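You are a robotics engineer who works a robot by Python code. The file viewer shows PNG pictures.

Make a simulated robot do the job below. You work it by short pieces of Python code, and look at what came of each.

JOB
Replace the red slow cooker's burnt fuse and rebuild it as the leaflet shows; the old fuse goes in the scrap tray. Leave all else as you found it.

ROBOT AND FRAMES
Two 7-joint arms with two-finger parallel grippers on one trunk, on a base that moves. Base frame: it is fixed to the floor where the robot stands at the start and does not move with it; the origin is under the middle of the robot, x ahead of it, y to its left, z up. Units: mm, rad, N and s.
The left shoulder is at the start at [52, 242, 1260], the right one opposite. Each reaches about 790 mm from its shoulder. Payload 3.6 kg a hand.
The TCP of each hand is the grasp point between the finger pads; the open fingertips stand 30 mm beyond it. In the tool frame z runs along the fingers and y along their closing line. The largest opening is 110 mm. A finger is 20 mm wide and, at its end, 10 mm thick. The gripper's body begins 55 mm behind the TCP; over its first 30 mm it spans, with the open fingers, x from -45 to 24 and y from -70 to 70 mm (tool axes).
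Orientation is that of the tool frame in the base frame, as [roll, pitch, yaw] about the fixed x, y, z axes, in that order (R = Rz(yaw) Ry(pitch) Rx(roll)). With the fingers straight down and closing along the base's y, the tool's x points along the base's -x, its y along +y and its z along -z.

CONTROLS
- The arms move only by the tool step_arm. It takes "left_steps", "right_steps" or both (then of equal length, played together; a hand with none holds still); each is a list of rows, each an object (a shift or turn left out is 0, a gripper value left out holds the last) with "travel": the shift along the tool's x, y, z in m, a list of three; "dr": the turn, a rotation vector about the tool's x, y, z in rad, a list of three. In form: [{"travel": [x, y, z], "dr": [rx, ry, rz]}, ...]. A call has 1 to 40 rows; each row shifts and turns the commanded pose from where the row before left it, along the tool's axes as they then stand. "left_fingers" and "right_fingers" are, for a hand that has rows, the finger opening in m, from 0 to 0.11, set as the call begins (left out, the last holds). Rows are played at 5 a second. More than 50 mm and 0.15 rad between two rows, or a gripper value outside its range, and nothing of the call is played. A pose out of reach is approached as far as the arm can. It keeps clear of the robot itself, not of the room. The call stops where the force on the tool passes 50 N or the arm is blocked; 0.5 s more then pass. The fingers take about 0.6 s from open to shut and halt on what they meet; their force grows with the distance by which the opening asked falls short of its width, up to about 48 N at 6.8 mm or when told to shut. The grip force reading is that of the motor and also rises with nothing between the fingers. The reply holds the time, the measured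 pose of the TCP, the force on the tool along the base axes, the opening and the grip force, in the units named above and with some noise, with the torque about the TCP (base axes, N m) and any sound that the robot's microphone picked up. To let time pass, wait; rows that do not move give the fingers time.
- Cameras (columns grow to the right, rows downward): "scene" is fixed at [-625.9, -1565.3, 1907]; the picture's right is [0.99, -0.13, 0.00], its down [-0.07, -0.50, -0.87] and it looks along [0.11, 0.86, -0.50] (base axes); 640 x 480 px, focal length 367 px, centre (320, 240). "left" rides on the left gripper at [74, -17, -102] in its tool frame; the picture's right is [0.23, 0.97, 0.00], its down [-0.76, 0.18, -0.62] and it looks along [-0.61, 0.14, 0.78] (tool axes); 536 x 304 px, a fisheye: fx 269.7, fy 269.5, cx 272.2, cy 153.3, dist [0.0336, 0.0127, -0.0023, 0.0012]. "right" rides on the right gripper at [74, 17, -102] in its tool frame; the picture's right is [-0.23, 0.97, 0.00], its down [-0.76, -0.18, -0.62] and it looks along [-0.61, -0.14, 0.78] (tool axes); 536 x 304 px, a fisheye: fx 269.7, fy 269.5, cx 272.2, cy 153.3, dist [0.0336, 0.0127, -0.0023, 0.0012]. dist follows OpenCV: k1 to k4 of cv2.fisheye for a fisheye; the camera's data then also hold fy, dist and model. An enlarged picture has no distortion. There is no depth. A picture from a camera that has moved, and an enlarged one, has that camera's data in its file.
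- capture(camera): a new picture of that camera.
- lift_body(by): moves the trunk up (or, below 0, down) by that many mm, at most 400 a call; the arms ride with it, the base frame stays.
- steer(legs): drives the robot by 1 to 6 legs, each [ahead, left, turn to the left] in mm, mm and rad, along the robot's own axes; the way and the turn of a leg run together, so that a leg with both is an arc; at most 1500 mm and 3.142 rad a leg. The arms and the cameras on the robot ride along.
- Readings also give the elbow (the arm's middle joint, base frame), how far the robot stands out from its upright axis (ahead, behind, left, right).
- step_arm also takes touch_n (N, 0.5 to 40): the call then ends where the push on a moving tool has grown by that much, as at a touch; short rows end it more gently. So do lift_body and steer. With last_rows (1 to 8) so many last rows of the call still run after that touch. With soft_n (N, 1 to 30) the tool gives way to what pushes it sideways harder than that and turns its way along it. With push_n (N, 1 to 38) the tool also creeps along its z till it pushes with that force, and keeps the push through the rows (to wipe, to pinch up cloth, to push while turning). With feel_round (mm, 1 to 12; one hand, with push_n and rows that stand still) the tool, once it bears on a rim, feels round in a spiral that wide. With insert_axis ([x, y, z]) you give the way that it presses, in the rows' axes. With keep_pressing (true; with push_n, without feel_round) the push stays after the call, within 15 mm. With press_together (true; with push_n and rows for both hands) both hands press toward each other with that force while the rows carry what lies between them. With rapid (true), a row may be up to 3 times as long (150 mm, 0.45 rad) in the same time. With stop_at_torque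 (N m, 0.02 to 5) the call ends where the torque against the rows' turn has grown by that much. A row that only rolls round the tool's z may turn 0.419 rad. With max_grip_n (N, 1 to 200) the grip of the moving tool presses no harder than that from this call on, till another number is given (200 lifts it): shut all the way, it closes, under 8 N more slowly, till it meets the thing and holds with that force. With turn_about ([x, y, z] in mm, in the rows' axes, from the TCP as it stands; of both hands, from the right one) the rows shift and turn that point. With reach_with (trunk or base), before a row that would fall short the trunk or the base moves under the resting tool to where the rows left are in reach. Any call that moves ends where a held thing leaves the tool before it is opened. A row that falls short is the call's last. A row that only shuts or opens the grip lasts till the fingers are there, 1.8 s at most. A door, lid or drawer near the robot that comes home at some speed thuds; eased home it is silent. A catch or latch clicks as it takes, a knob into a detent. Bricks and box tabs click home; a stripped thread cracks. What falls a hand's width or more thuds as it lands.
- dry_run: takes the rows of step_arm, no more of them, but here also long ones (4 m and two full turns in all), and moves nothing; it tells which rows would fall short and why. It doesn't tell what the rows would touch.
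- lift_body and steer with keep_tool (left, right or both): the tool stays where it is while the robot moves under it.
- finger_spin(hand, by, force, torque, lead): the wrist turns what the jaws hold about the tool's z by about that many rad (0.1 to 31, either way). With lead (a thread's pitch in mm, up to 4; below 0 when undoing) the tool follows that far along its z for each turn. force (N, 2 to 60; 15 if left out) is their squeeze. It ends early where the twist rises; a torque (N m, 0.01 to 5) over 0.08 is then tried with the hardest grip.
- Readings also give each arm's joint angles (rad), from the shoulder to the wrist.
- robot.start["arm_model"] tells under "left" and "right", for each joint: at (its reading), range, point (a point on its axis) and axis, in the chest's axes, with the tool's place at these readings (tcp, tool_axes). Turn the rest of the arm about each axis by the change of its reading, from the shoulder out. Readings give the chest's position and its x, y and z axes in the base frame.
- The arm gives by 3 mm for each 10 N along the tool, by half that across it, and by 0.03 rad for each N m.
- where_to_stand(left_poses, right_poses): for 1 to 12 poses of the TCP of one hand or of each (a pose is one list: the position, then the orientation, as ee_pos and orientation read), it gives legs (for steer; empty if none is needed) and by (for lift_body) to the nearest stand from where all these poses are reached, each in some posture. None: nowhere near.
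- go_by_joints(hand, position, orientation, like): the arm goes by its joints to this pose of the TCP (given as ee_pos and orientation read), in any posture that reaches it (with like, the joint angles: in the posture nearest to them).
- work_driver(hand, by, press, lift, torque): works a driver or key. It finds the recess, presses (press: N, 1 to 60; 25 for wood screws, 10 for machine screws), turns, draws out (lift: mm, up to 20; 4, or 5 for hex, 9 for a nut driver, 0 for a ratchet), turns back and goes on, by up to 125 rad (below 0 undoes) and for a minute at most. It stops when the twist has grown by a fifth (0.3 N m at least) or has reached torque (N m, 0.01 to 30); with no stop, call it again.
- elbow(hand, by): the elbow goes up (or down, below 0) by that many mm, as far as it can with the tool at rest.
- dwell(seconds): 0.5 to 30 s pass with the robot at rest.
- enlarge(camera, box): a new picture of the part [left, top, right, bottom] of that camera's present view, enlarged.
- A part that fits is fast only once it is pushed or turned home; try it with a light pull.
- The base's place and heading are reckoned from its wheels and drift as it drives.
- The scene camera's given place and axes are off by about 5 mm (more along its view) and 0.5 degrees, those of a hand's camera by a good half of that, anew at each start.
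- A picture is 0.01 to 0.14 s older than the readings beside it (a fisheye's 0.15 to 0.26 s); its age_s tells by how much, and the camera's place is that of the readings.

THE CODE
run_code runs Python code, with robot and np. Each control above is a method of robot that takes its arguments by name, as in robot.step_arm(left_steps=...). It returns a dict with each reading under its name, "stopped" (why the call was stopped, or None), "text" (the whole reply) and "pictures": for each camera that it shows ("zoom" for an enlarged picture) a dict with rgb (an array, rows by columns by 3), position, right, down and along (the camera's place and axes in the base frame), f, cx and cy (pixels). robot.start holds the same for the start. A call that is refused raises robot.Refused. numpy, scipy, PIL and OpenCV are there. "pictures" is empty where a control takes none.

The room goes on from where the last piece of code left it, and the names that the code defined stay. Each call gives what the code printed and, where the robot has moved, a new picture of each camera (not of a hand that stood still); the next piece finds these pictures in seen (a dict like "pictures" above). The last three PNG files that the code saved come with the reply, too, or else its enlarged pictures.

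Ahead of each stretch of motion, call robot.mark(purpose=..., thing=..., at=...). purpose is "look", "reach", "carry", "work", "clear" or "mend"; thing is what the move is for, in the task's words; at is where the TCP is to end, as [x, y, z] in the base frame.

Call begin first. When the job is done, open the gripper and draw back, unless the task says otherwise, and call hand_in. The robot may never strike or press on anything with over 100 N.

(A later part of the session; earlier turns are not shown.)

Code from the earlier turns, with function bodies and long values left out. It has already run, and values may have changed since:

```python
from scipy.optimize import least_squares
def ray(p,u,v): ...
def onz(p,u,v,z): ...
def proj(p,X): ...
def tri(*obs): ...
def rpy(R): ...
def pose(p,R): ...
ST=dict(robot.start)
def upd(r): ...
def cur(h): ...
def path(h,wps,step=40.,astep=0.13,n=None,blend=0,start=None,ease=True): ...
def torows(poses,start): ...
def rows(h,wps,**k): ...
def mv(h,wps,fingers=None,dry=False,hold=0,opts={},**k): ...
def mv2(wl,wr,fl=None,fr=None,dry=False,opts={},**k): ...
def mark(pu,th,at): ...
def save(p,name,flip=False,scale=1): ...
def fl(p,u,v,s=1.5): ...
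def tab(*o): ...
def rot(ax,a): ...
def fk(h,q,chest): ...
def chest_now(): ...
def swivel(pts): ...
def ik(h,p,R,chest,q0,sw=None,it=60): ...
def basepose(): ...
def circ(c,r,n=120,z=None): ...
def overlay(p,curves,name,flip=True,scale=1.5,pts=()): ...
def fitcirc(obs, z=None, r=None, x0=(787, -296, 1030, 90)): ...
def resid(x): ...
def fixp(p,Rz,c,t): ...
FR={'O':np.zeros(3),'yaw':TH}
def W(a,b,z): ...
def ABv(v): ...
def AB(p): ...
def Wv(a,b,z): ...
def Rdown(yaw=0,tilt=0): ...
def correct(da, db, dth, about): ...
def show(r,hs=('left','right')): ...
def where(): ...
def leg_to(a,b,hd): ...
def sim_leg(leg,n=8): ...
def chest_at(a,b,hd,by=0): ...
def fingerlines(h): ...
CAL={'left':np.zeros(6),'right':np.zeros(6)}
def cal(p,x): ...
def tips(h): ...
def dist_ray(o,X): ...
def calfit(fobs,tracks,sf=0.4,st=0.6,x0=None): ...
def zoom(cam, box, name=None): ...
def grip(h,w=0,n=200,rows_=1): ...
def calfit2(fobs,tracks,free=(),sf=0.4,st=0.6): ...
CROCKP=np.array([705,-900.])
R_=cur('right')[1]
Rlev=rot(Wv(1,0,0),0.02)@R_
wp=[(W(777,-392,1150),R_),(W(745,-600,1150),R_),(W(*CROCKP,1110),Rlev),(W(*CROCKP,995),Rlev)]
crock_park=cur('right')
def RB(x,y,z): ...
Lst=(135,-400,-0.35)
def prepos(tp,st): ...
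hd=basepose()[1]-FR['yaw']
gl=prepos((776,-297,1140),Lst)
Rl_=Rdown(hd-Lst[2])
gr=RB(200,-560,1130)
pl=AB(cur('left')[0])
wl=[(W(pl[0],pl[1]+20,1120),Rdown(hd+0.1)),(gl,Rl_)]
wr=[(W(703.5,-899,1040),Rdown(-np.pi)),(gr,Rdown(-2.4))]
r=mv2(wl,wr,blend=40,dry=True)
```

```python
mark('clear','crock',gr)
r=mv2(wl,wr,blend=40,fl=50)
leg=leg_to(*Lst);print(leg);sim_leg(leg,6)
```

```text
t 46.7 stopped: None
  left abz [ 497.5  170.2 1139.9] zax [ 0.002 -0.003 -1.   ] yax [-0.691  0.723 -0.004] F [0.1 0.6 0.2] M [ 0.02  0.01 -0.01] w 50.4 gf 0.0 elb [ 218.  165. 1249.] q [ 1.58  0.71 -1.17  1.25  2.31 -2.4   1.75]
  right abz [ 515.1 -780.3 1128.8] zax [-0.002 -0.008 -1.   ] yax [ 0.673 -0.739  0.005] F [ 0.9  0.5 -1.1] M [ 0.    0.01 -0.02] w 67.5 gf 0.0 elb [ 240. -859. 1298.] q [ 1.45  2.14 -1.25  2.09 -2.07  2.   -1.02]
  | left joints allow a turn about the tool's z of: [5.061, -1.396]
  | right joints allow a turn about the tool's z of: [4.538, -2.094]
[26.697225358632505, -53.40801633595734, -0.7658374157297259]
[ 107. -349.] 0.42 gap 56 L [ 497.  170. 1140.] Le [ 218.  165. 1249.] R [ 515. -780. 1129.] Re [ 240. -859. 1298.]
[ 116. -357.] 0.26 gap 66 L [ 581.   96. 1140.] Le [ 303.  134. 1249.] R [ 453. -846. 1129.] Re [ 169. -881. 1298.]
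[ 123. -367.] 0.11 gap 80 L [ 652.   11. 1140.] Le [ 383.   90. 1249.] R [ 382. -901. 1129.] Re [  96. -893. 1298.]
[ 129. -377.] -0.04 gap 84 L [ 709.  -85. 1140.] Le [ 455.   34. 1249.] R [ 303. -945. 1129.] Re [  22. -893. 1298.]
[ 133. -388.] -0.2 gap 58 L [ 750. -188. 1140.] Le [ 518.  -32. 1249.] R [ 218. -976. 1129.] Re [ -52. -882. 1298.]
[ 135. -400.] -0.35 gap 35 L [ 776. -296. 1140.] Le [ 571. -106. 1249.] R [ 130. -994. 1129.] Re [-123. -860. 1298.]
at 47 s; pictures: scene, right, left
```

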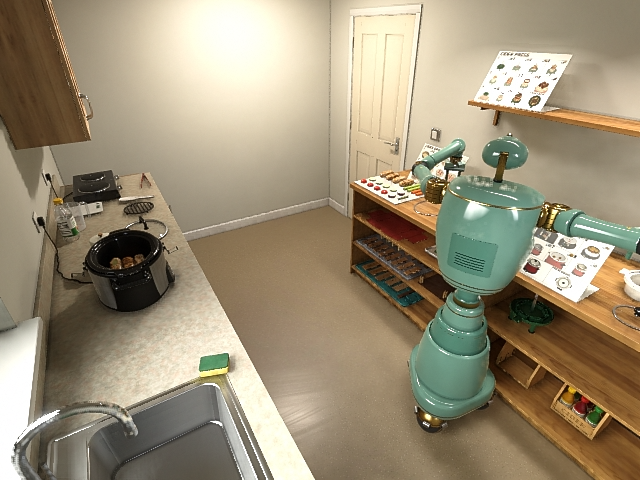

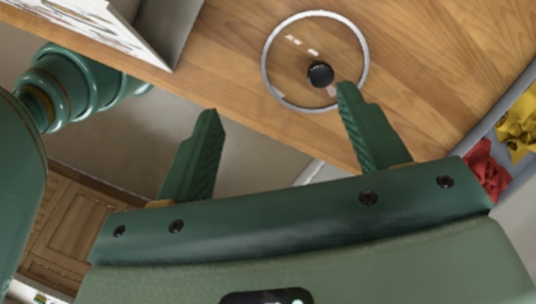

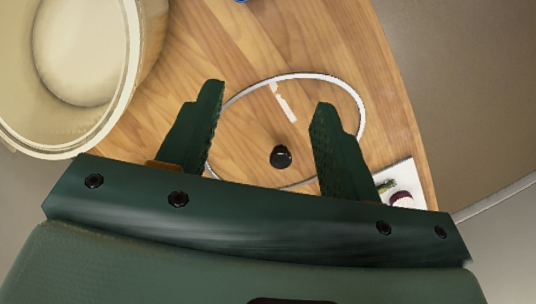

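```python
Lpre=zoom('left',[0,0,536,304])
mark('reach','thumb nuts',W(776,-297,1140))
r=upd(robot.steer(legs=[leg]));show(r);where()
r=upd(robot.dwell(seconds=0.5))
La=zoom('left',[0,0,536,304]);save(La,'a.png',True,1.5)
Lb=zoom('left',[140,0,400,140]);save(Lb,'b.png',True,2)
```

```text
t 53.4 stopped: stopped in leg 1: the robot was blocked (the scanner: something stands in the base's way); the commanded pose is now the measured one
  left abz [ 773.4 -282.  1140.1] zax [ 0.001 -0.002 -1.   ] yax [-0.006  1.    -0.002] F [-0.2  0.2 -0.9] M [-0.   -0.01  0.03] w 50.4 gf 0.1 elb [ 566.  -94. 1249.] q [ 1.58  0.72 -1.17  1.25  2.31 -2.4   1.75]
  right abz [ 135.7 -986.3 1126.6] zax [-0.009 -0.    -1.   ] yax [-0.018 -1.     0.001] F [ 0.1  0.  -0.5] M [-0.01  0.04  0.01] w 67.5 gf 0.1 elb [-122. -852. 1297.] q [ 1.45  2.14 -1.25  2.09 -2.07  2.   -1.02]
  | stops so far: 1
  | stopped in leg 1: the robot was blocked (the scanner: something stands in the base's way); the commanded pose is now the measured one
base [ 135.9 -395.2] hd -0.344 chest [ 168. -406. 1258.] pitch [0.0915, 0.0083]
at 54 s; pictures: scene, right, left, a.png, b.png
```

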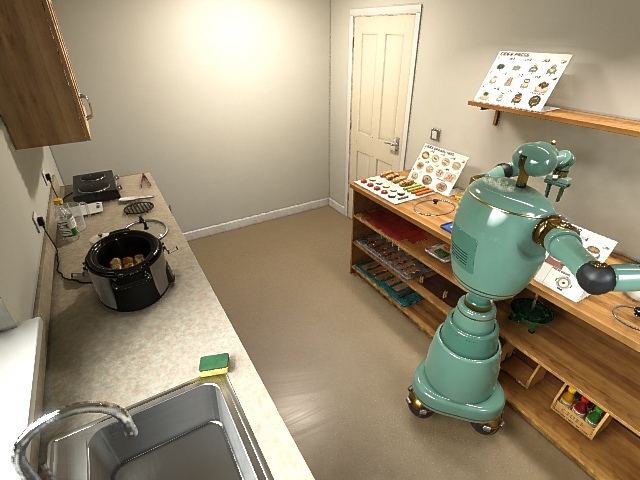

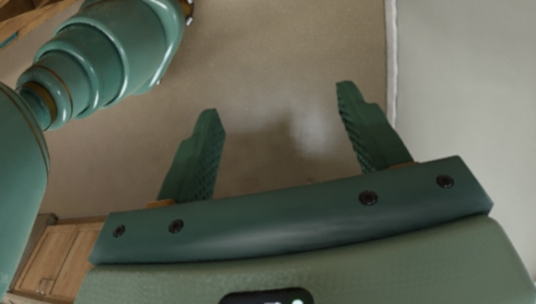

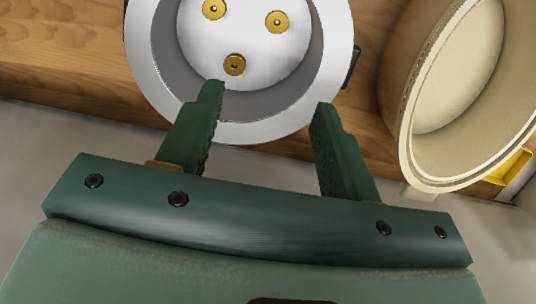

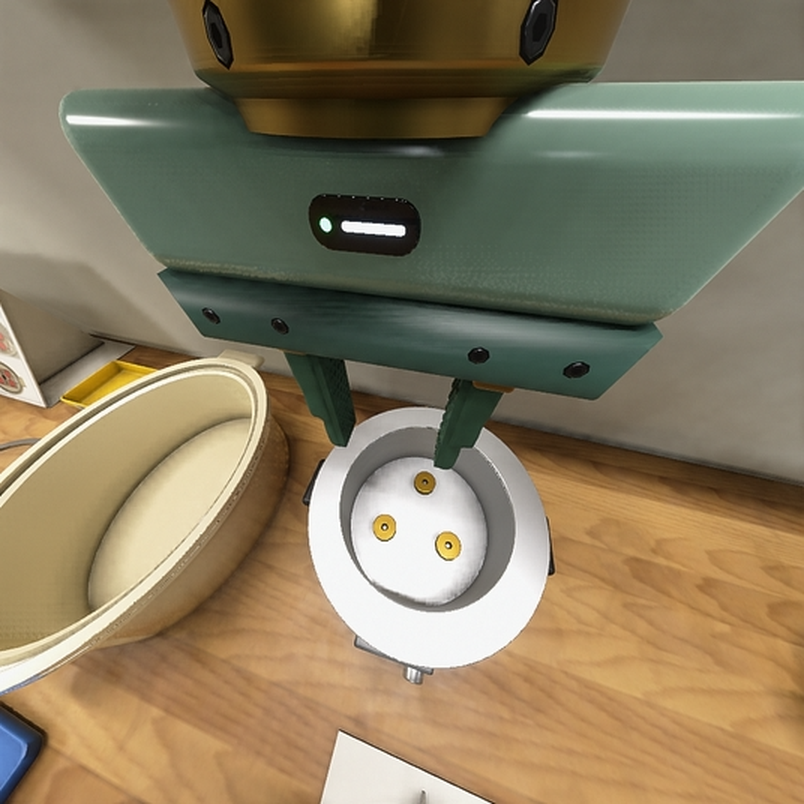

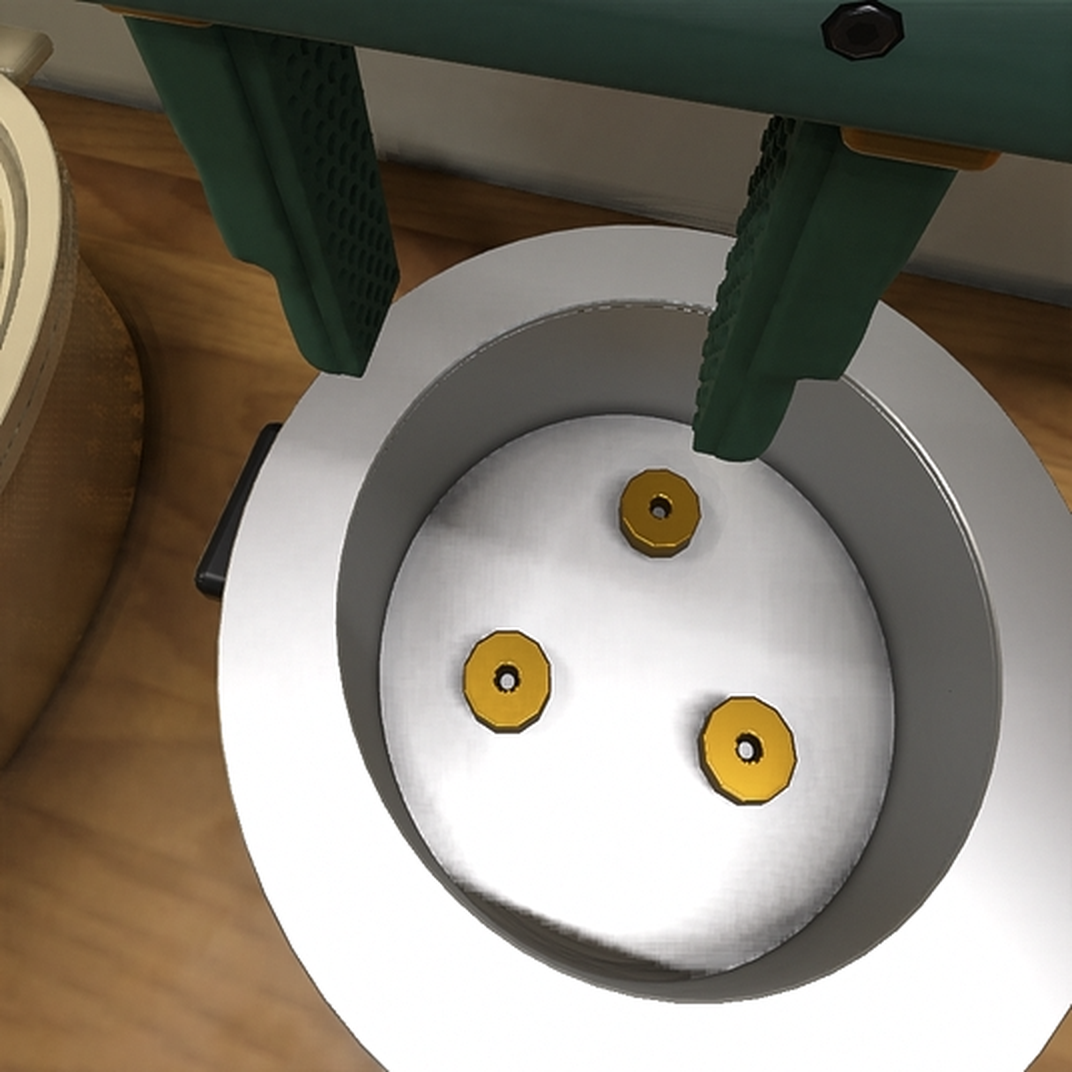

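```python
Lfi=zoom('left',[190,50,400,150]);overlay(Lfi,fingerlines('left'),'a.png',scale=2);tpL=tips('left')
nutsb={'far':(660,508),'nl':(507,679),'nr':(748,748)}
for z in (940,955):
    P={k:AB(onz(*fl(Lb,*v,2),z)) for k,v in nutsb.items()};print(z,P,np.mean(list(P.values()),0))
ob=[fl(Lb,*a,2) for a in [(218,680),(240,520),(300,405),(480,255),(620,225),(930,335),(1050,480),(260,900),(360,1050)]]
print('flange',fitcirc(ob,z=1000),fitcirc(ob,z=1010))
ob=[fl(Lb,*a,2) for a in [(337,620),(370,470),(470,352),(620,301),(900,425),(1000,680),(940,880),(700,1002),(500,935),(380,780)]]
print('inner',fitcirc(ob,z=1000))
ob=[fl(Lb,*a,2) for a in [(380,665),(420,530),(520,435),(620,414),(800,490),(895,720),(840,890),(740,968)]]
print('floor',fitcirc(ob,z=935))
print('flap corner',AB(onz(*fl(La,339,731),865)))
```

```text
940 {'far': array([ 816.916, -317.806,  940.   ]), 'nl': array([ 755.965, -281.178,  940.   ]), 'nr': array([ 754.658, -351.805,  940.   ])} [ 775.846 -316.93   940.   ]
955 {'far': array([ 811.104, -316.879,  955.   ]), 'nl': array([ 753.177, -282.069,  955.   ]), 'nr': array([ 751.935, -349.19 ,  955.   ])} [ 772.072 -316.046  955.   ]
flange (array([ 776.4, -317.5, 1000. ,  110.2]), 0.59) (array([ 773.3, -316.8, 1010. ,  105.7]), 0.57)
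inner (array([ 776.9, -317.2, 1000. ,   81.2]), 0.36)
floor (array([ 773.9, -316.8,  935. ,   77.4]), 0.24)
flap corner [ 590.578 -277.381  865.   ]
at 54 s; pictures: a.png
```

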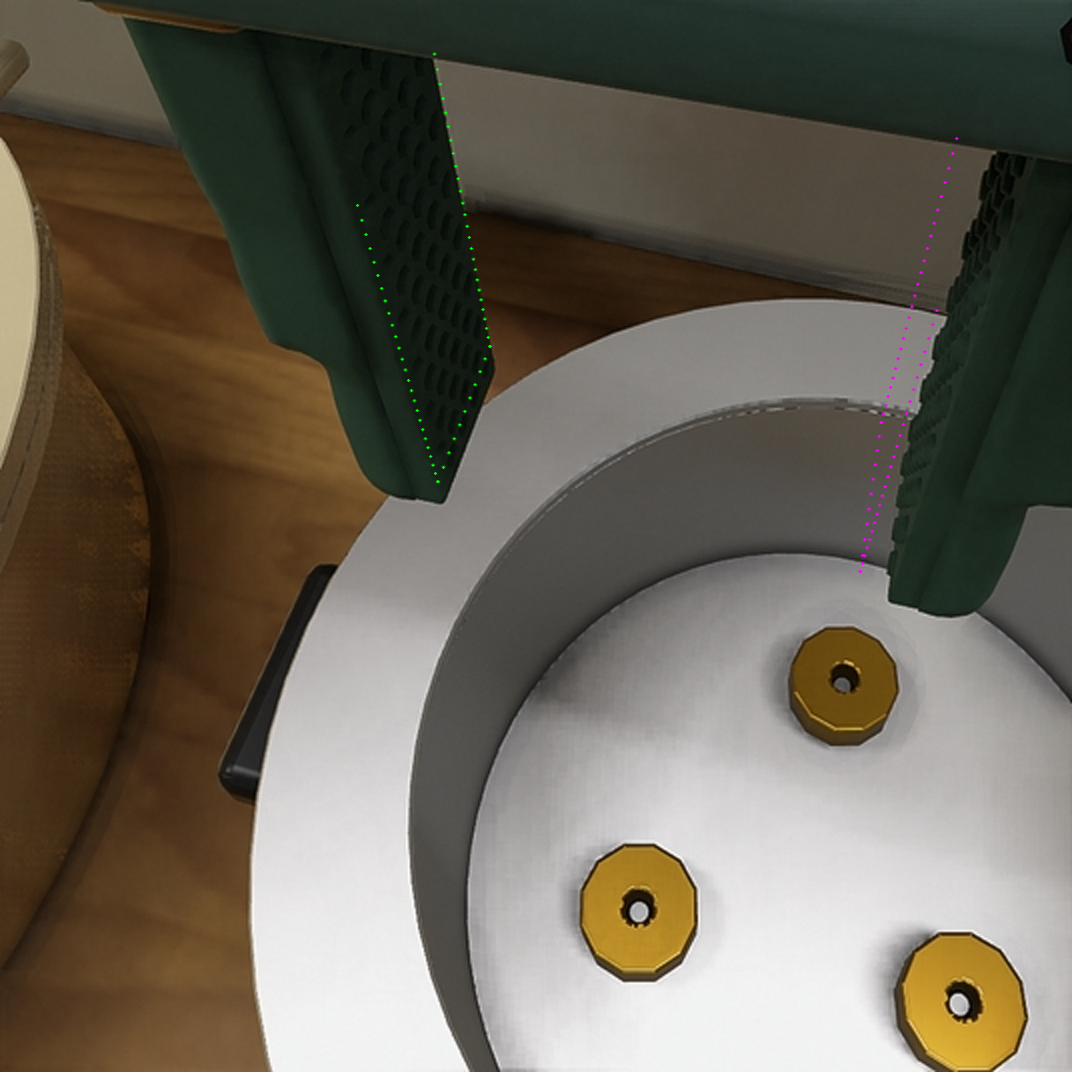

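```python
correct(0,0,0.03,AB(basepose()[0]));where()
P={k:AB(onz(*fl(Lb,*v,2),947)) for k,v in nutsb.items()};print(P)
fobsL=[(fl(Lfi,444,502,2),tpL,1,1),(fl(Lfi,495,368,2),tpL,-1,1),(fl(Lfi,889,600,2),tpL,1,-1)]
g=W(P['nl'][0],P['nl'][1],1040)
mark('reach','thumb nut',g)
r=mv('left',[(g,Rdown(-0.95))],fingers=40,hold=2)
Lc=zoom('left',[140,0,400,140]);save(Lc,'a.png',True,2)
Lfi2=zoom('left',[200,60,360,140]);overlay(Lfi2,fingerlines('left'),'b.png',scale=2);tpL2=tips('left')
```

```text
base [ 135.9 -395.2] hd -0.314 chest [ 169. -405. 1258.] pitch [0.0915, 0.0083]
{'far': array([ 811.563, -297.061,  947.   ]), 'nl': array([ 750.977, -263.084,  947.   ]), 'nr': array([ 751.77 , -332.082,  947.   ])}
t 56.1 stopped: None
  left abz [ 751.8 -261.5 1039.7] zax [ 0.     0.003 -1.   ] yax [0.817 0.577 0.002] F [-0.7  0.9  1.3] M [ 0.02 -0.02  0.  ] w 40.7 gf 0.2 elb [ 540.  -75. 1160.] q [ 1.2   0.7  -0.88  1.39  2.03 -2.36  0.74]
  | left joints allow a turn about the tool's z of: [4.014, -2.443]
  | stops so far: 1
at 56 s; pictures: scene, left, a.png, b.png
```

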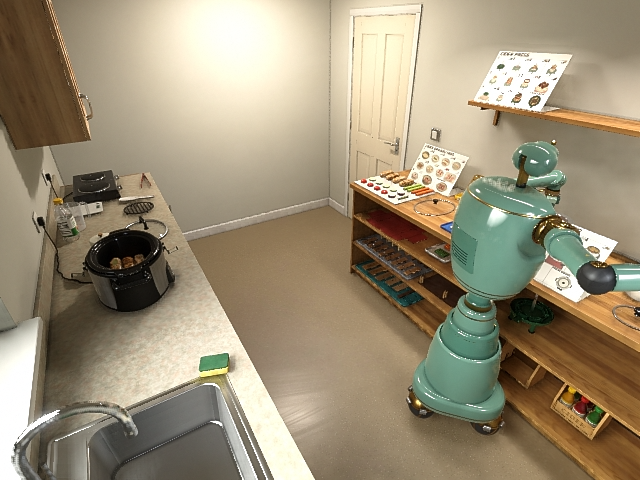

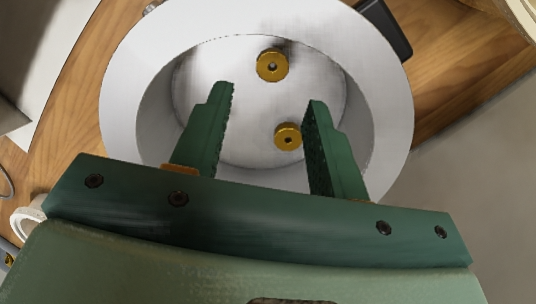

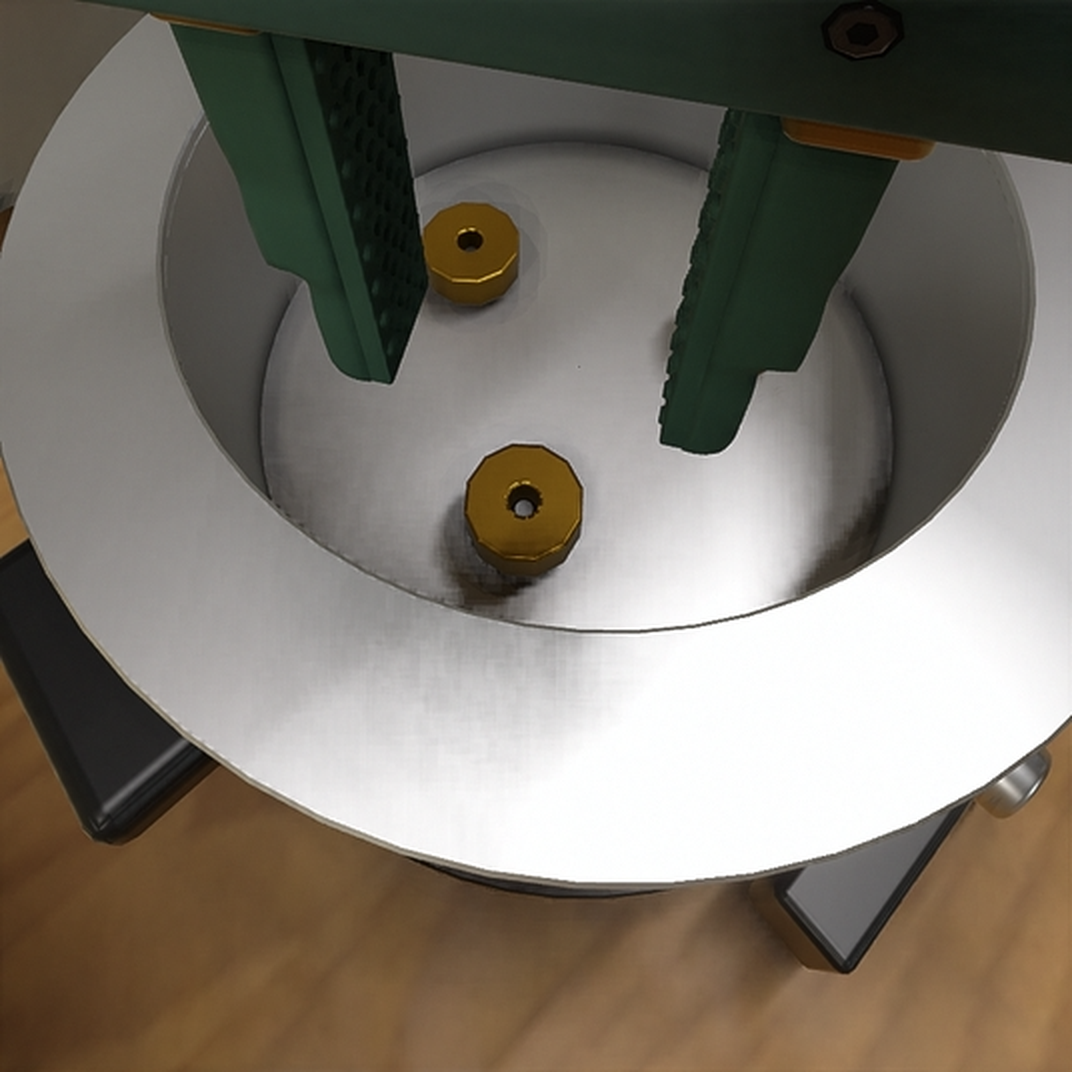

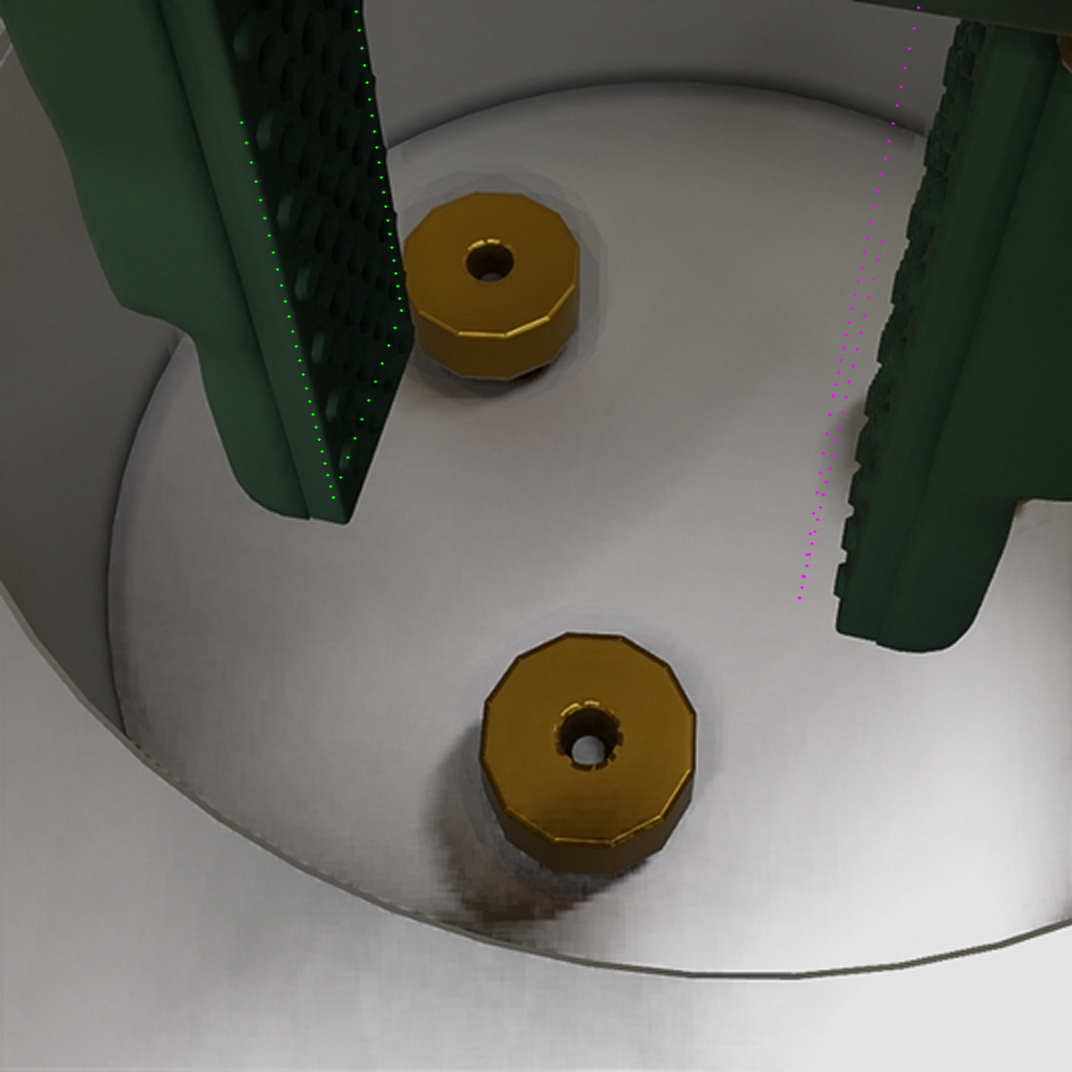

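```python
fobsL+=[(fl(Lfi2,347,524,2),tpL2,1,1),(fl(Lfi2,414,341,2),tpL2,-1,1),(fl(Lfi2,837,631,2),tpL2,1,-1)]
trL=[[fl(Lfi,844,679,2),fl(Lfi2,490.5,261.5,2)],[fl(Lfi,639,909,2),fl(Lfi2,589,737,2)]]
ciL=[[fl(Lb,*a,2) for a in [(218,680),(240,520),(300,405),(480,255),(620,225),(930,335),(1050,480),(260,900),(360,1050)]]+[fl(Lc,*a,2) for a in [(100,65),(18,198),(10,470),(130,680),(350,828),(620,882),(900,828),(1050,732)]],
     [fl(Lb,*a,2) for a in [(337,620),(370,470),(470,352),(620,301),(900,425),(1000,680),(940,880),(700,1002),(500,935),(380,780)]]+[fl(Lc,*a,2) for a in [(158,270),(190,405),(300,528),(450,605),(620,631),(800,597),(960,485),(1033,290)]],
     [fl(Lb,*a,2) for a in [(380,665),(420,530),(520,435),(620,414),(800,490),(895,720),(840,890),(740,968)]]+[fl(Lc,*a,2) for a in [(260,430),(285,310),(440,168),(570,141),(690,165),(860,305),(893,440)]]]
def bundle(fobs,tracks,circs,c0,sf=0.35,st=0.3,sc=0.5,verbose=True):
    def f(x):
        cache={}
        def C(o):
            k=id(o[0].get('raw',o[0]))
            if k not in cache: cache[k]=cal(o[0],x)
            return (cache[k],o[1],o[2])
        out=[x[:3]/2.5,x[3:6]/0.005,[(x[6]-0.7)/0.7],[x[7]/0.7]]
        for o,tp,sx,sy in fobs: out.append(dist_ray(C(o),tp(sx*(1+x[7]/10),sy,x[6]))/sf)
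        for t in tracks:
            t2=[C(o) for o in t];X,_=tri(*t2)
            for o in t2: out.append(dist_ray(o,X)/st)
        for i,c in enumerate(circs):
            ca,cb,cz,cr=x[8+4*i:12+4*i]
            P=np.array([AB(onz(*C(o),cz)) for o in c]);out.append((np.hypot(P[:,0]-ca,P[:,1]-cb)-cr)/sc)
        return np.concatenate(out)
    s=least_squares(f,np.r_[np.zeros(8),np.ravel(c0)],x_scale=[1,1,1,.003,.003,.003,1,1]+[1]*4*len(circs))
    if verbose:
        print(s.x[:8].round(4),round(s.cost,1));print(s.x[8:].reshape(-1,4).round(1))
        for t in tracks: print(tab(*[(cal(o[0],s.x),o[1],o[2]) for o in t]))
    return s
c0=[(772,-297,1000,110),(772,-297,1000,80),(772,-297,935,77)]
s=bundle(fobsL,trL,ciL,c0);CAL['left']=s.x[:6]
Lfi=cal(Lfi,CAL['left']);Lfi2=cal(Lfi2,CAL['left'])
```

```text
[ 1.167  2.757 -1.249 -0.002  0.005  0.001  1.317 -0.09 ] 21.4
[[ 772.9 -294.6 1010.   106.5]
 [ 773.6 -294.6 1008.5   79.3]
 [ 773.6 -294.7  931.5   79. ]]
(array([ 812.8, -293.8,  949.3]), [0.0, 0.0])
(array([ 752.9, -259.7,  946.6]), [0.3, 0.3])
at 56 s; pictures: none, as the robot has not moved
```

```python
NUT={'nl':np.array([752.9,-259.7]),'far':np.array([812.8,-293.8])}
NUT['nr']=AB(onz(*fl(Lfi,961,1003,2),947.5))[:2];print(NUT,AB(onz(*fl(Lfi,844,679,2),947.5)),AB(onz(*fl(Lfi,639,909,2),947.5)))
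Rn=Rdown(-0.95)
mark('reach','thumb nut',W(*NUT['nl'],966))
r=mv('left',[(W(*NUT['nl'],984),Rn)],step=25,fingers=36,hold=2)
Ld=zoom('left',[200,60,360,160]);overlay(Ld,fingerlines('left')+[circ((*NUT['nl'],947),12,40)],'a.png',scale=2)
```

```text
{'nl': array([ 752.9, -259.7]), 'far': array([ 812.8, -293.8]), 'nr': array([ 752.998, -329.049])} [ 813.562 -293.878  947.5  ] [ 752.45  -259.888  947.5  ]
t 57.5 stopped: None
  left abz [ 752.2 -262.3  985.5] zax [ 0.004 -0.002 -1.   ] yax [0.811 0.585 0.002] F [-0.5  0.  -0.2] M [0.01 0.05 0.  ] w 35.6 gf 0.0 elb [ 532.  -83. 1126.] q [ 1.07  0.67 -0.82  1.36  1.84 -2.24  0.62]
  | left joints allow a turn about the tool's z of: [3.665, -2.443]
  | stops so far: 1
at 58 s; pictures: scene, left, a.png
```

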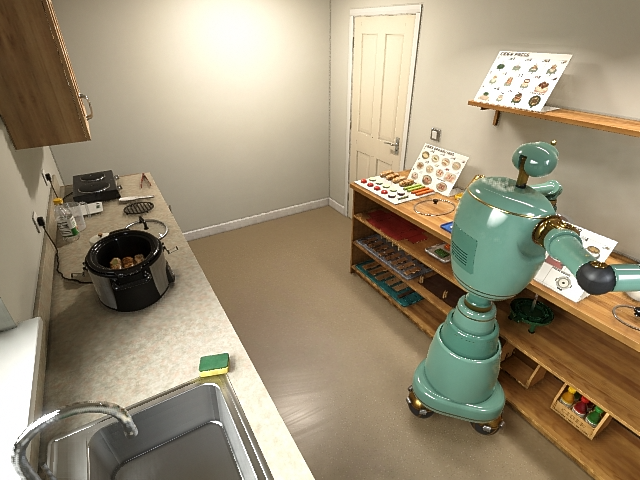

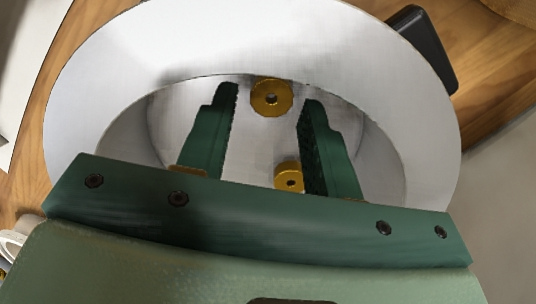

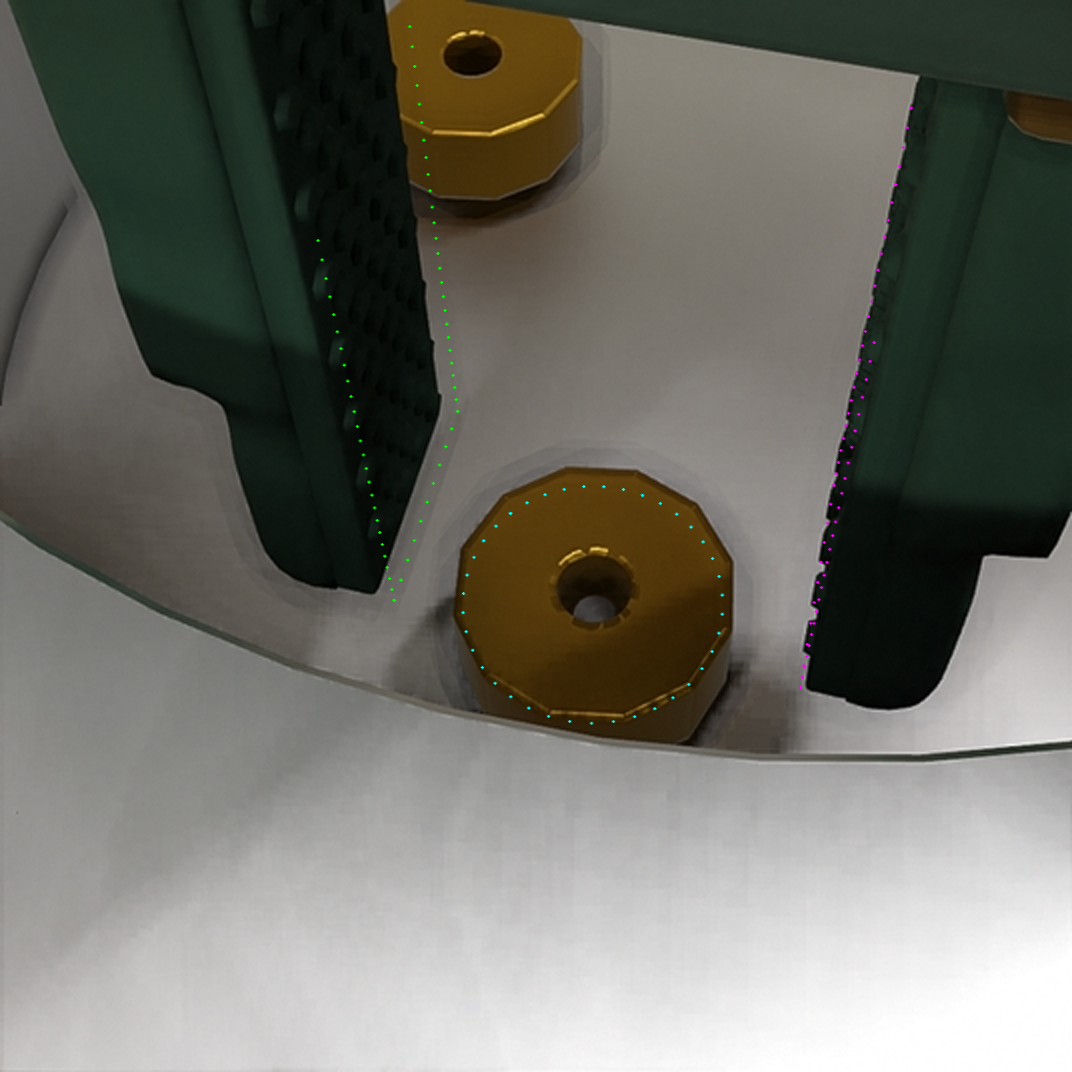

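```python
tpL3=tips('left')
fobsL+=[(fl(Ld,377,594,2),tpL3,1,1),(fl(Ld,441,397,2),tpL3,-1,1),(fl(Ld,806,689,2),tpL3,1,-1)]
trL[0].append(fl(Ld,472.5,54,2));trL[1].append(fl(Ld,594.5,589,2))
s=bundle(fobsL,trL,ciL,c0);CAL['left']=s.x[:6]
def tric(t,h='left'): return tab(*[(cal(o[0],CAL[h]),o[1],o[2]) for o in t])[0]
NUT['nl']=tric(trL[1])[:2];NUT['far']=tric(trL[0])[:2];zn=tric(trL[1])[2]
NUT['nr']=AB(onz(*fl(cal(Lfi,CAL['left']),961,1003,2),zn))[:2];print(NUT)
def touchdown(h,wps,tn=3,back=1.5,step=3,extra={}):
    rw=rows(h,wps,step=step,ease=False)
    o=dict(touch_n=tn);o.update(extra)
    if back:
        R=cur(h)[1];rw=rw+[{'travel':[float(x) for x in R.T@np.array([0,0,back/1000])]},{'travel':[0,0,0]}];o['last_rows']=2
    r=upd(robot.step_arm(**{h+'_steps':rw},**o));show(r,(h,));return r
r=touchdown('left',[(W(*NUT['nl'],975),Rn),(W(*NUT['nl'],958),Rn)],tn=3,back=1.0)
```

```text
[ 0.535  2.285 -0.966 -0.003  0.008  0.004  1.216  0.101] 30.9
[[ 772.6 -294.2 1010.6  106. ]
 [ 773.3 -294.2 1008.8   79. ]
 [ 773.4 -294.1  932.2   78.6]]
(array([ 812. , -293.1,  951.1]), [0.1, 0.3, 0.3])
(array([ 752.3, -259.4,  949.1]), [0.3, 0.5, 0.3])
{'nl': array([ 752.3, -259.4]), 'far': array([ 812. , -293.1]), 'nr': array([ 752.616, -328.221])}
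t 60.7 stopped: None
  left abz [ 752.1 -257.9  963.3] zax [-0.004  0.003 -1.   ] yax [ 0.812  0.584 -0.002] F [ 0.8  0.  -0.1] M [ 0.02  0.06 -0.03] w 35.6 gf 0.0 elb [ 529.  -82. 1116.] q [ 1.03  0.65 -0.81  1.33  1.78 -2.18  0.56]
  | left joints allow a turn about the tool's z of: [3.491, -2.443]
  | a touch in row 10; it went on from row 11
  | stops so far: 1
at 61 s; pictures: scene, left
```

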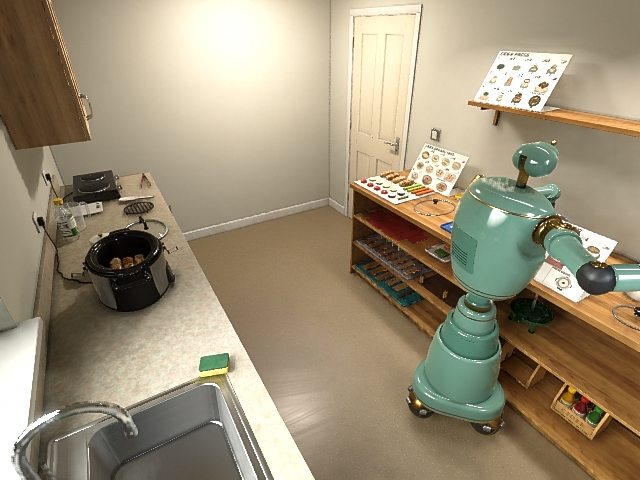

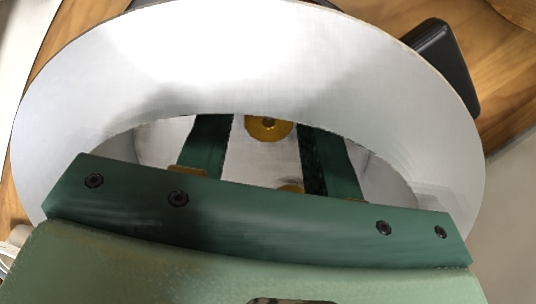

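```python
def nudge(h,d,hold=1,**o):
    R=cur(h)[1];r=upd(robot.step_arm(**{h+'_steps':[{'travel':[float(x) for x in R.T@Wv(*d)/1000]}]+[{'travel':[0,0,0]}]*hold},**o));show(r,(h,));return r
mark('work','thumb nut',W(*NUT['nl'],972))
r=nudge('left',(0.2,-1.2,0.8))
r=upd(robot.finger_spin(hand='left',by=-31,force=20,torque=0.6,lead=-1.0));show(r,('left',))
```

```text
t 61.2 stopped: None
  left abz [ 754.3 -260.   964.7] zax [-0.004  0.003 -1.   ] yax [ 0.812  0.584 -0.002] F [-0.1 -0.6 -0.5] M [0.01 0.01 0.03] w 35.6 gf 0.0 elb [ 531.  -83. 1119.] q [ 1.04  0.65 -0.81  1.32  1.78 -2.19  0.57]
  | left joints allow a turn about the tool's z of: [3.491, -2.443]
  | stops so far: 1
t 132.8 stopped: None
  left abz [ 754.3 -260.7  967. ] zax [-0.001 -0.005 -1.   ] yax [-0.912  0.411 -0.002] F [-0.3  0.   0. ] M [-0.01  0.    0.02] w 38.6 gf 0.0 elb [ 541.  -61. 1178.] q [ 1.31  0.78 -1.31  1.33  1.91 -1.84  2.57]
  | stops so far: 1
  | fingers rolled: -17.802
  | strokes: 7
at 133 s; pictures: scene, left
```

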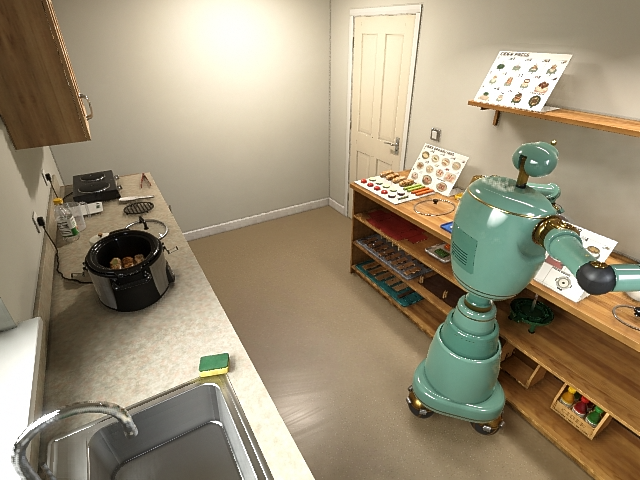

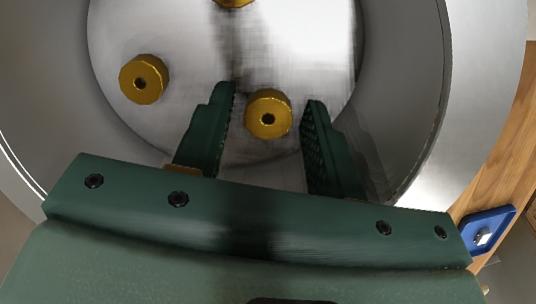

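```python
print(r['text']);print([k for k in r.keys() if not k.startswith(('left_','right_'))])
Le=zoom('left',[100,30,340,160]);overlay(Le,[circ((*NUT['nl'],949),12.6,40),circ((*NUT['nr'],949),12.6,40),circ((*NUT['far'],949),12.6,40),circ((773.3,-294.2,932),78.6)],'a.png',scale=2)
```

```text
clock: 132.8
left_ee_pos: [802.0, 60.3, 967.0]
left_orientation: [-3.14, -0.005, -1.59]
left_contact_force: [-0.3, -0.1, 0.0]
left_mean force: [-0.24, -0.24, 0.19]
left_moment: [-0.01, 0.0, 0.02]
left_grip_width: 38.6
left_grip_force: 0.0
left_joint angles: [1.312, 0.775, -1.312, 1.332, 1.911, -1.836, 2.571]
left_elbow: [527.4, 160.1, 1178.3]
right_ee_pos: [534.8, -843.0, 1126.6]
right_orientation: [3.141, 0.009, 0.416]
right_contact_force: [0.2, -0.4, 0.5]
right_mean force: [-0.06, -0.16, 0.01]
right_moment: [0.01, 0.01, 0.0]
right_grip_width: 67.5
right_grip_force: 0.1
right_joint angles: [1.445, 2.142, -1.25, 2.086, -2.07, 2.009, -1.023]
right_elbow: [246.9, -830.5, 1296.2]
trunk travel left (down, up): [-370.0, 393.0]
robot x, y, heading: [286.3, -306.6, 0.09]
stands out: [604.0, 318.0, 510.0, 618.0]
chest position: [319.7, -302.5, 1256.3]
chest axes: [[0.9915, 0.0911, -0.0925], [-0.0915, 0.9958, 0.0001], [0.0921, 0.0084, 0.9957]]
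stops so far: 1
fingers rolled: -17.802
strokes: 7
['stopped', 'text', 'clock', 'trunk travel left (down, up)', 'robot x, y, heading', 'stands out', 'chest position', 'chest axes', 'stops so far', 'fingers rolled', 'strokes', 'pictures']
at 133 s; pictures: a.png
```

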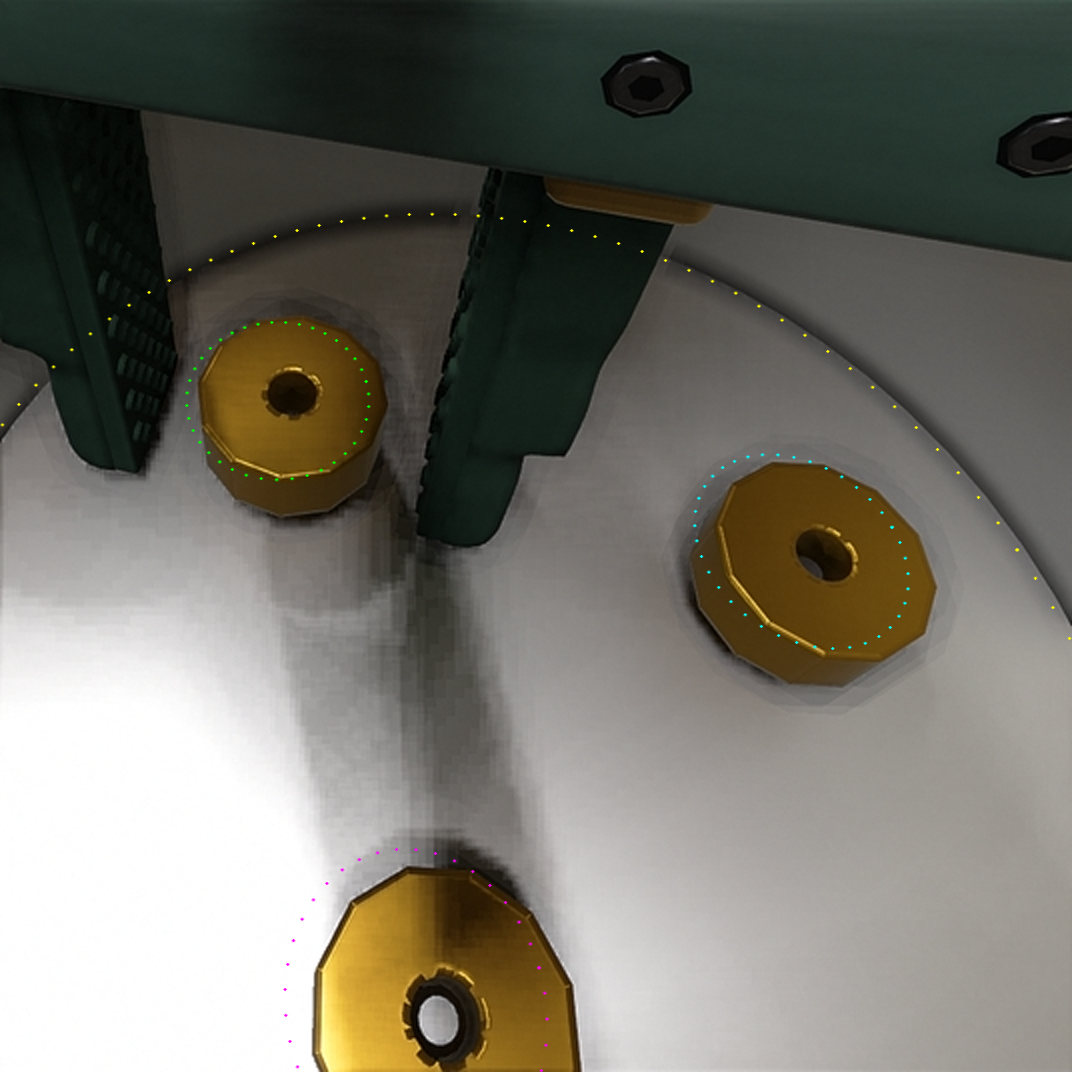

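```python
import time
t0=time.time()
r=upd(robot.finger_spin(hand='left',by=-31,force=15,lead=-1.0));show(r,('left',));print(time.time()-t0)
Lf=zoom('left',[200,60,360,160]);save(Lf,'a.png',True,1.5)
```

```text
t 173.4 stopped: it has come off its thread and is still held
  left abz [ 754.1 -260.3  971.5] zax [ 0.003  0.002 -1.   ] yax [-0.971  0.237 -0.003] F [-0.6  0.8 -1.2] M [ 0.03  0.01 -0.03] w 23.8 gf 13.5 elb [ 546.  -63. 1186.] q [ 1.36  0.78 -1.37  1.34  1.93 -1.82  2.76]
  | stops so far: 1
  | fingers rolled: -9.599
  | strokes: 4
  | stopped: it has come off its thread and is still held
70.61088061332703
at 173 s; pictures: scene, left, a.png
```

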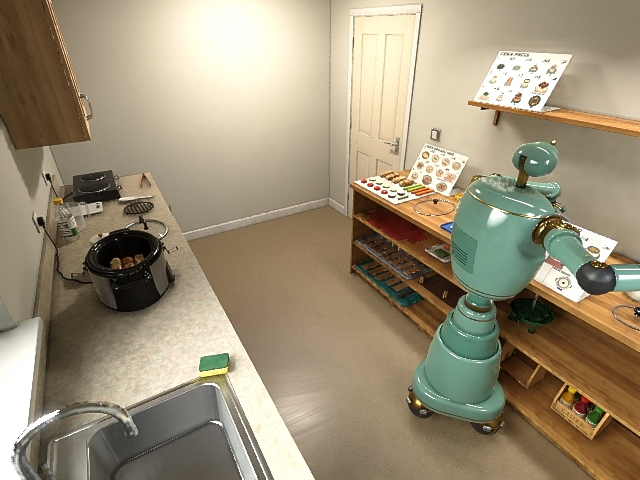

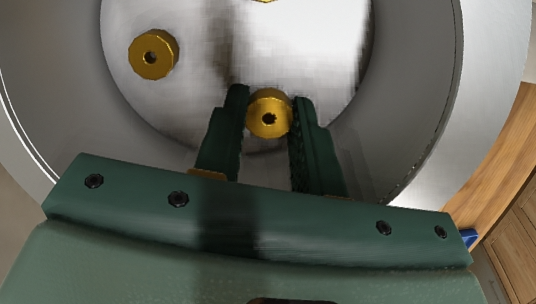

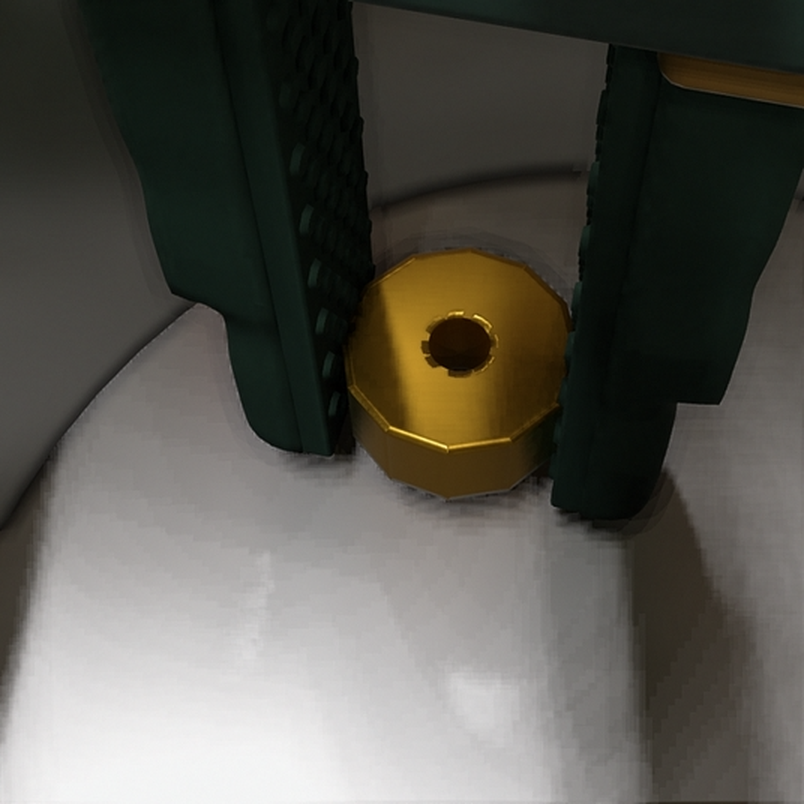

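```python
def intool(o,tcp,axis,val):
    O,d=ray(*o);p,R=tcp;O=R.T@(O-p);d=R.T@d;return O+d*(val-O[axis])/d[axis]
La_=cal(La,CAL['left'])
for uv in [(62,110),(160,268),(660,322),(190,10),(620,10)]: print(uv,intool(fl(La_,*uv),La['tcp'],0,24).round())
print('nut top in tool',intool(fl(Lf,459,343),Lf['tcp'],2,16).round(1))
print('pot rim',[AB(onz(*fl(La_,u,v),1015)).round() for u,v in [(225,358),(262,385),(265,470),(200,570),(100,645),(10,685),(60,420),(0,470)]])
print('tray',AB(onz(*fl(La_,45,738),886)).round(), 'flap',AB(onz(*fl(La_,339,731),870)).round(),AB(onz(*fl(La_,490,802),870)).round(),AB(onz(*fl(La_,322,802),870)).round())
print('scrap',[AB(onz(*fl(La_,u,v),897)).round() for u,v in [(62,399),(112,360),(160,369)]])
def box_sd(P,c,hs,R=np.eye(3)):
    q=np.abs((P-c)@R)-hs;return np.linalg.norm(np.maximum(q,0),axis=1)+np.minimum(q.max(1),0)
def cyl_sd(P,c,r,z0,z1):
    dr=np.hypot(P[:,0]-c[0],P[:,1]-c[1])-r;dz=np.maximum(z0-P[:,2],P[:,2]-z1)
    return np.hypot(np.maximum(dr,0),np.maximum(dz,0))+np.minimum(np.maximum(dr,dz),0)
ang=np.arctan2(260,153)
OBS={'leaflet':lambda P:box_sd(P,np.array([481,-473,1000.]),np.array([152,211,2.]),rot([0,1,0],-ang)),
 'pot':lambda P:np.minimum.reduce([cyl_sd(P,(a,b),r,860,1020) for a,b,r in[(672,10,118),(725,5,125),(778,0,118)]]+[box_sd(P,np.array([548,20,1008.]),np.array([16,42,10.]))]),
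 'shelf':lambda P:box_sd(P,np.array([900,-300,1520.]),np.array([105,900,18.])),
 'wall':lambda P:992-P[:,0],
 'cooker':lambda P:cyl_sd(P,(773,-295),108,860,1010),
 'tray':lambda P:box_sd(P,np.array([460,62,878.]),np.array([54,62,9.]))}
def handpts(w,side):
    g=lambda xs,ys,zs:np.array([[x,y,z] for x in xs for y in ys for z in zs],float)
    f=[g((-10,10),(s*w/2,s*(w/2+10)),(30,15)) for s in(1,-1)]+[g((-10,10),(s*w/2,s*(w/2+21)),(0,-25,-55)) for s in(1,-1)]
    b=[g((-45,-10,24),np.linspace(-70,70,8),(-55,-85)),g((-45,-10,24),np.linspace(-92,92,9),(-100,-125)),g((55,75,95),(-17*side-20,-17*side,-17*side+20),(-90,-110,-130))]
    return np.vstack(f+b)
def check(h,poses,w=40,skip=(),extra=None,sw=None,q0=None,chest=None):
    ch=chest_now() if chest is None else chest
    q=np.array(ST[h+'_joint angles'] if q0 is None else q0,float)
    if sw is None: sw=swivel(fk(h,q,ch)[2])
    HP=handpts(w,1 if h=='left' else -1);res={}
    if extra is not None: HP=np.vstack([HP,extra])
    Rt=rot([0,0,1],-FR['yaw']);toT=lambda X:(X-FR['O'])@Rt.T
    for i,(p,R) in enumerate(poses):
        q,e,pts=ik(h,p,R,ch,q,sw,it=15)
        H=toT(p+HP@R.T);A=toT(np.vstack([np.linspace(pts[1],pts[3],8),np.linspace(pts[3],pts[5],8),np.linspace(pts[5],pts[6],3)]))
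        for k,f in OBS.items():
            if k in skip: continue
            for part,d in(('hand',f(H).min()),('arm',f(A).min()-52)):
                if d<res.get((k,part),(1e9,))[0]: res[(k,part)]=(round(float(d)),i)
    print('clear:',{k[0]+'/'+k[1]:v for k,v in res.items() if v[0]<60},'of',len(poses),'sw',round(sw,2),'qend',q.round(2));return res
def plan(h,wps,w=40,skip=(),extra=None,sw=None,**k):
    ps,st=path(h,wps,**k);check(h,ps,w,skip,extra,sw);r=robot.dry_run(**{h+'_steps':torows(ps,st)});print(len(ps),r['text']);return 'every row' in r['text']
NP=[np.array([470,-40.]),np.array([435,-40.]),np.array([400,-40.])]
p0=AB(cur('left')[0]);R_=cur('left')[1]
wp=[(W(p0[0],p0[1],1085),R_),(W(650,-160,1100),Rdown(0.9)),(W(520,-80,1095),Rdown(0.4)),(W(*NP[0],1000),Rdown(0.2)),(W(*NP[0],915),Rdown(0.2))]
plan('left',wp,24,blend=45)
```

```text
(62, 110) [  24.   51. -103.]
(160, 268) [ 24.  54. -78.]
(660, 322) [ 24. -55. -78.]
(190, 10) [  24.   20. -111.]
(620, 10) [  24.  -28. -109.]
nut top in tool [ 0.4 -0.9 16. ]
pot rim [array([ 887.,    9., 1015.]), array([ 855.,  -71., 1015.]), array([ 758., -138., 1015.]), array([ 674., -135., 1015.]), array([ 622., -100., 1015.]), array([ 593.,  -63., 1015.]), array([ 749.,  121., 1015.]), array([ 690.,  115., 1015.])]
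tray [520.  -9. 886.] flap [ 589. -260.  870.] [ 588. -397.  870.] [ 551. -260.  870.]
scrap [array([811., 375., 897.]), array([917., 386., 897.]), array([921., 265., 897.])]
clear: {'pot/hand': (20, 16), 'pot/arm': (20, 16), 'cooker/hand': (-48, 0), 'tray/hand': (16, 16)} of 17 sw -0.12 qend [ 2.27  2.19 -2.53  2.32  1.6  -1.81  1.4 ]
17 every row is in reach
at 173 s; pictures: scene
```

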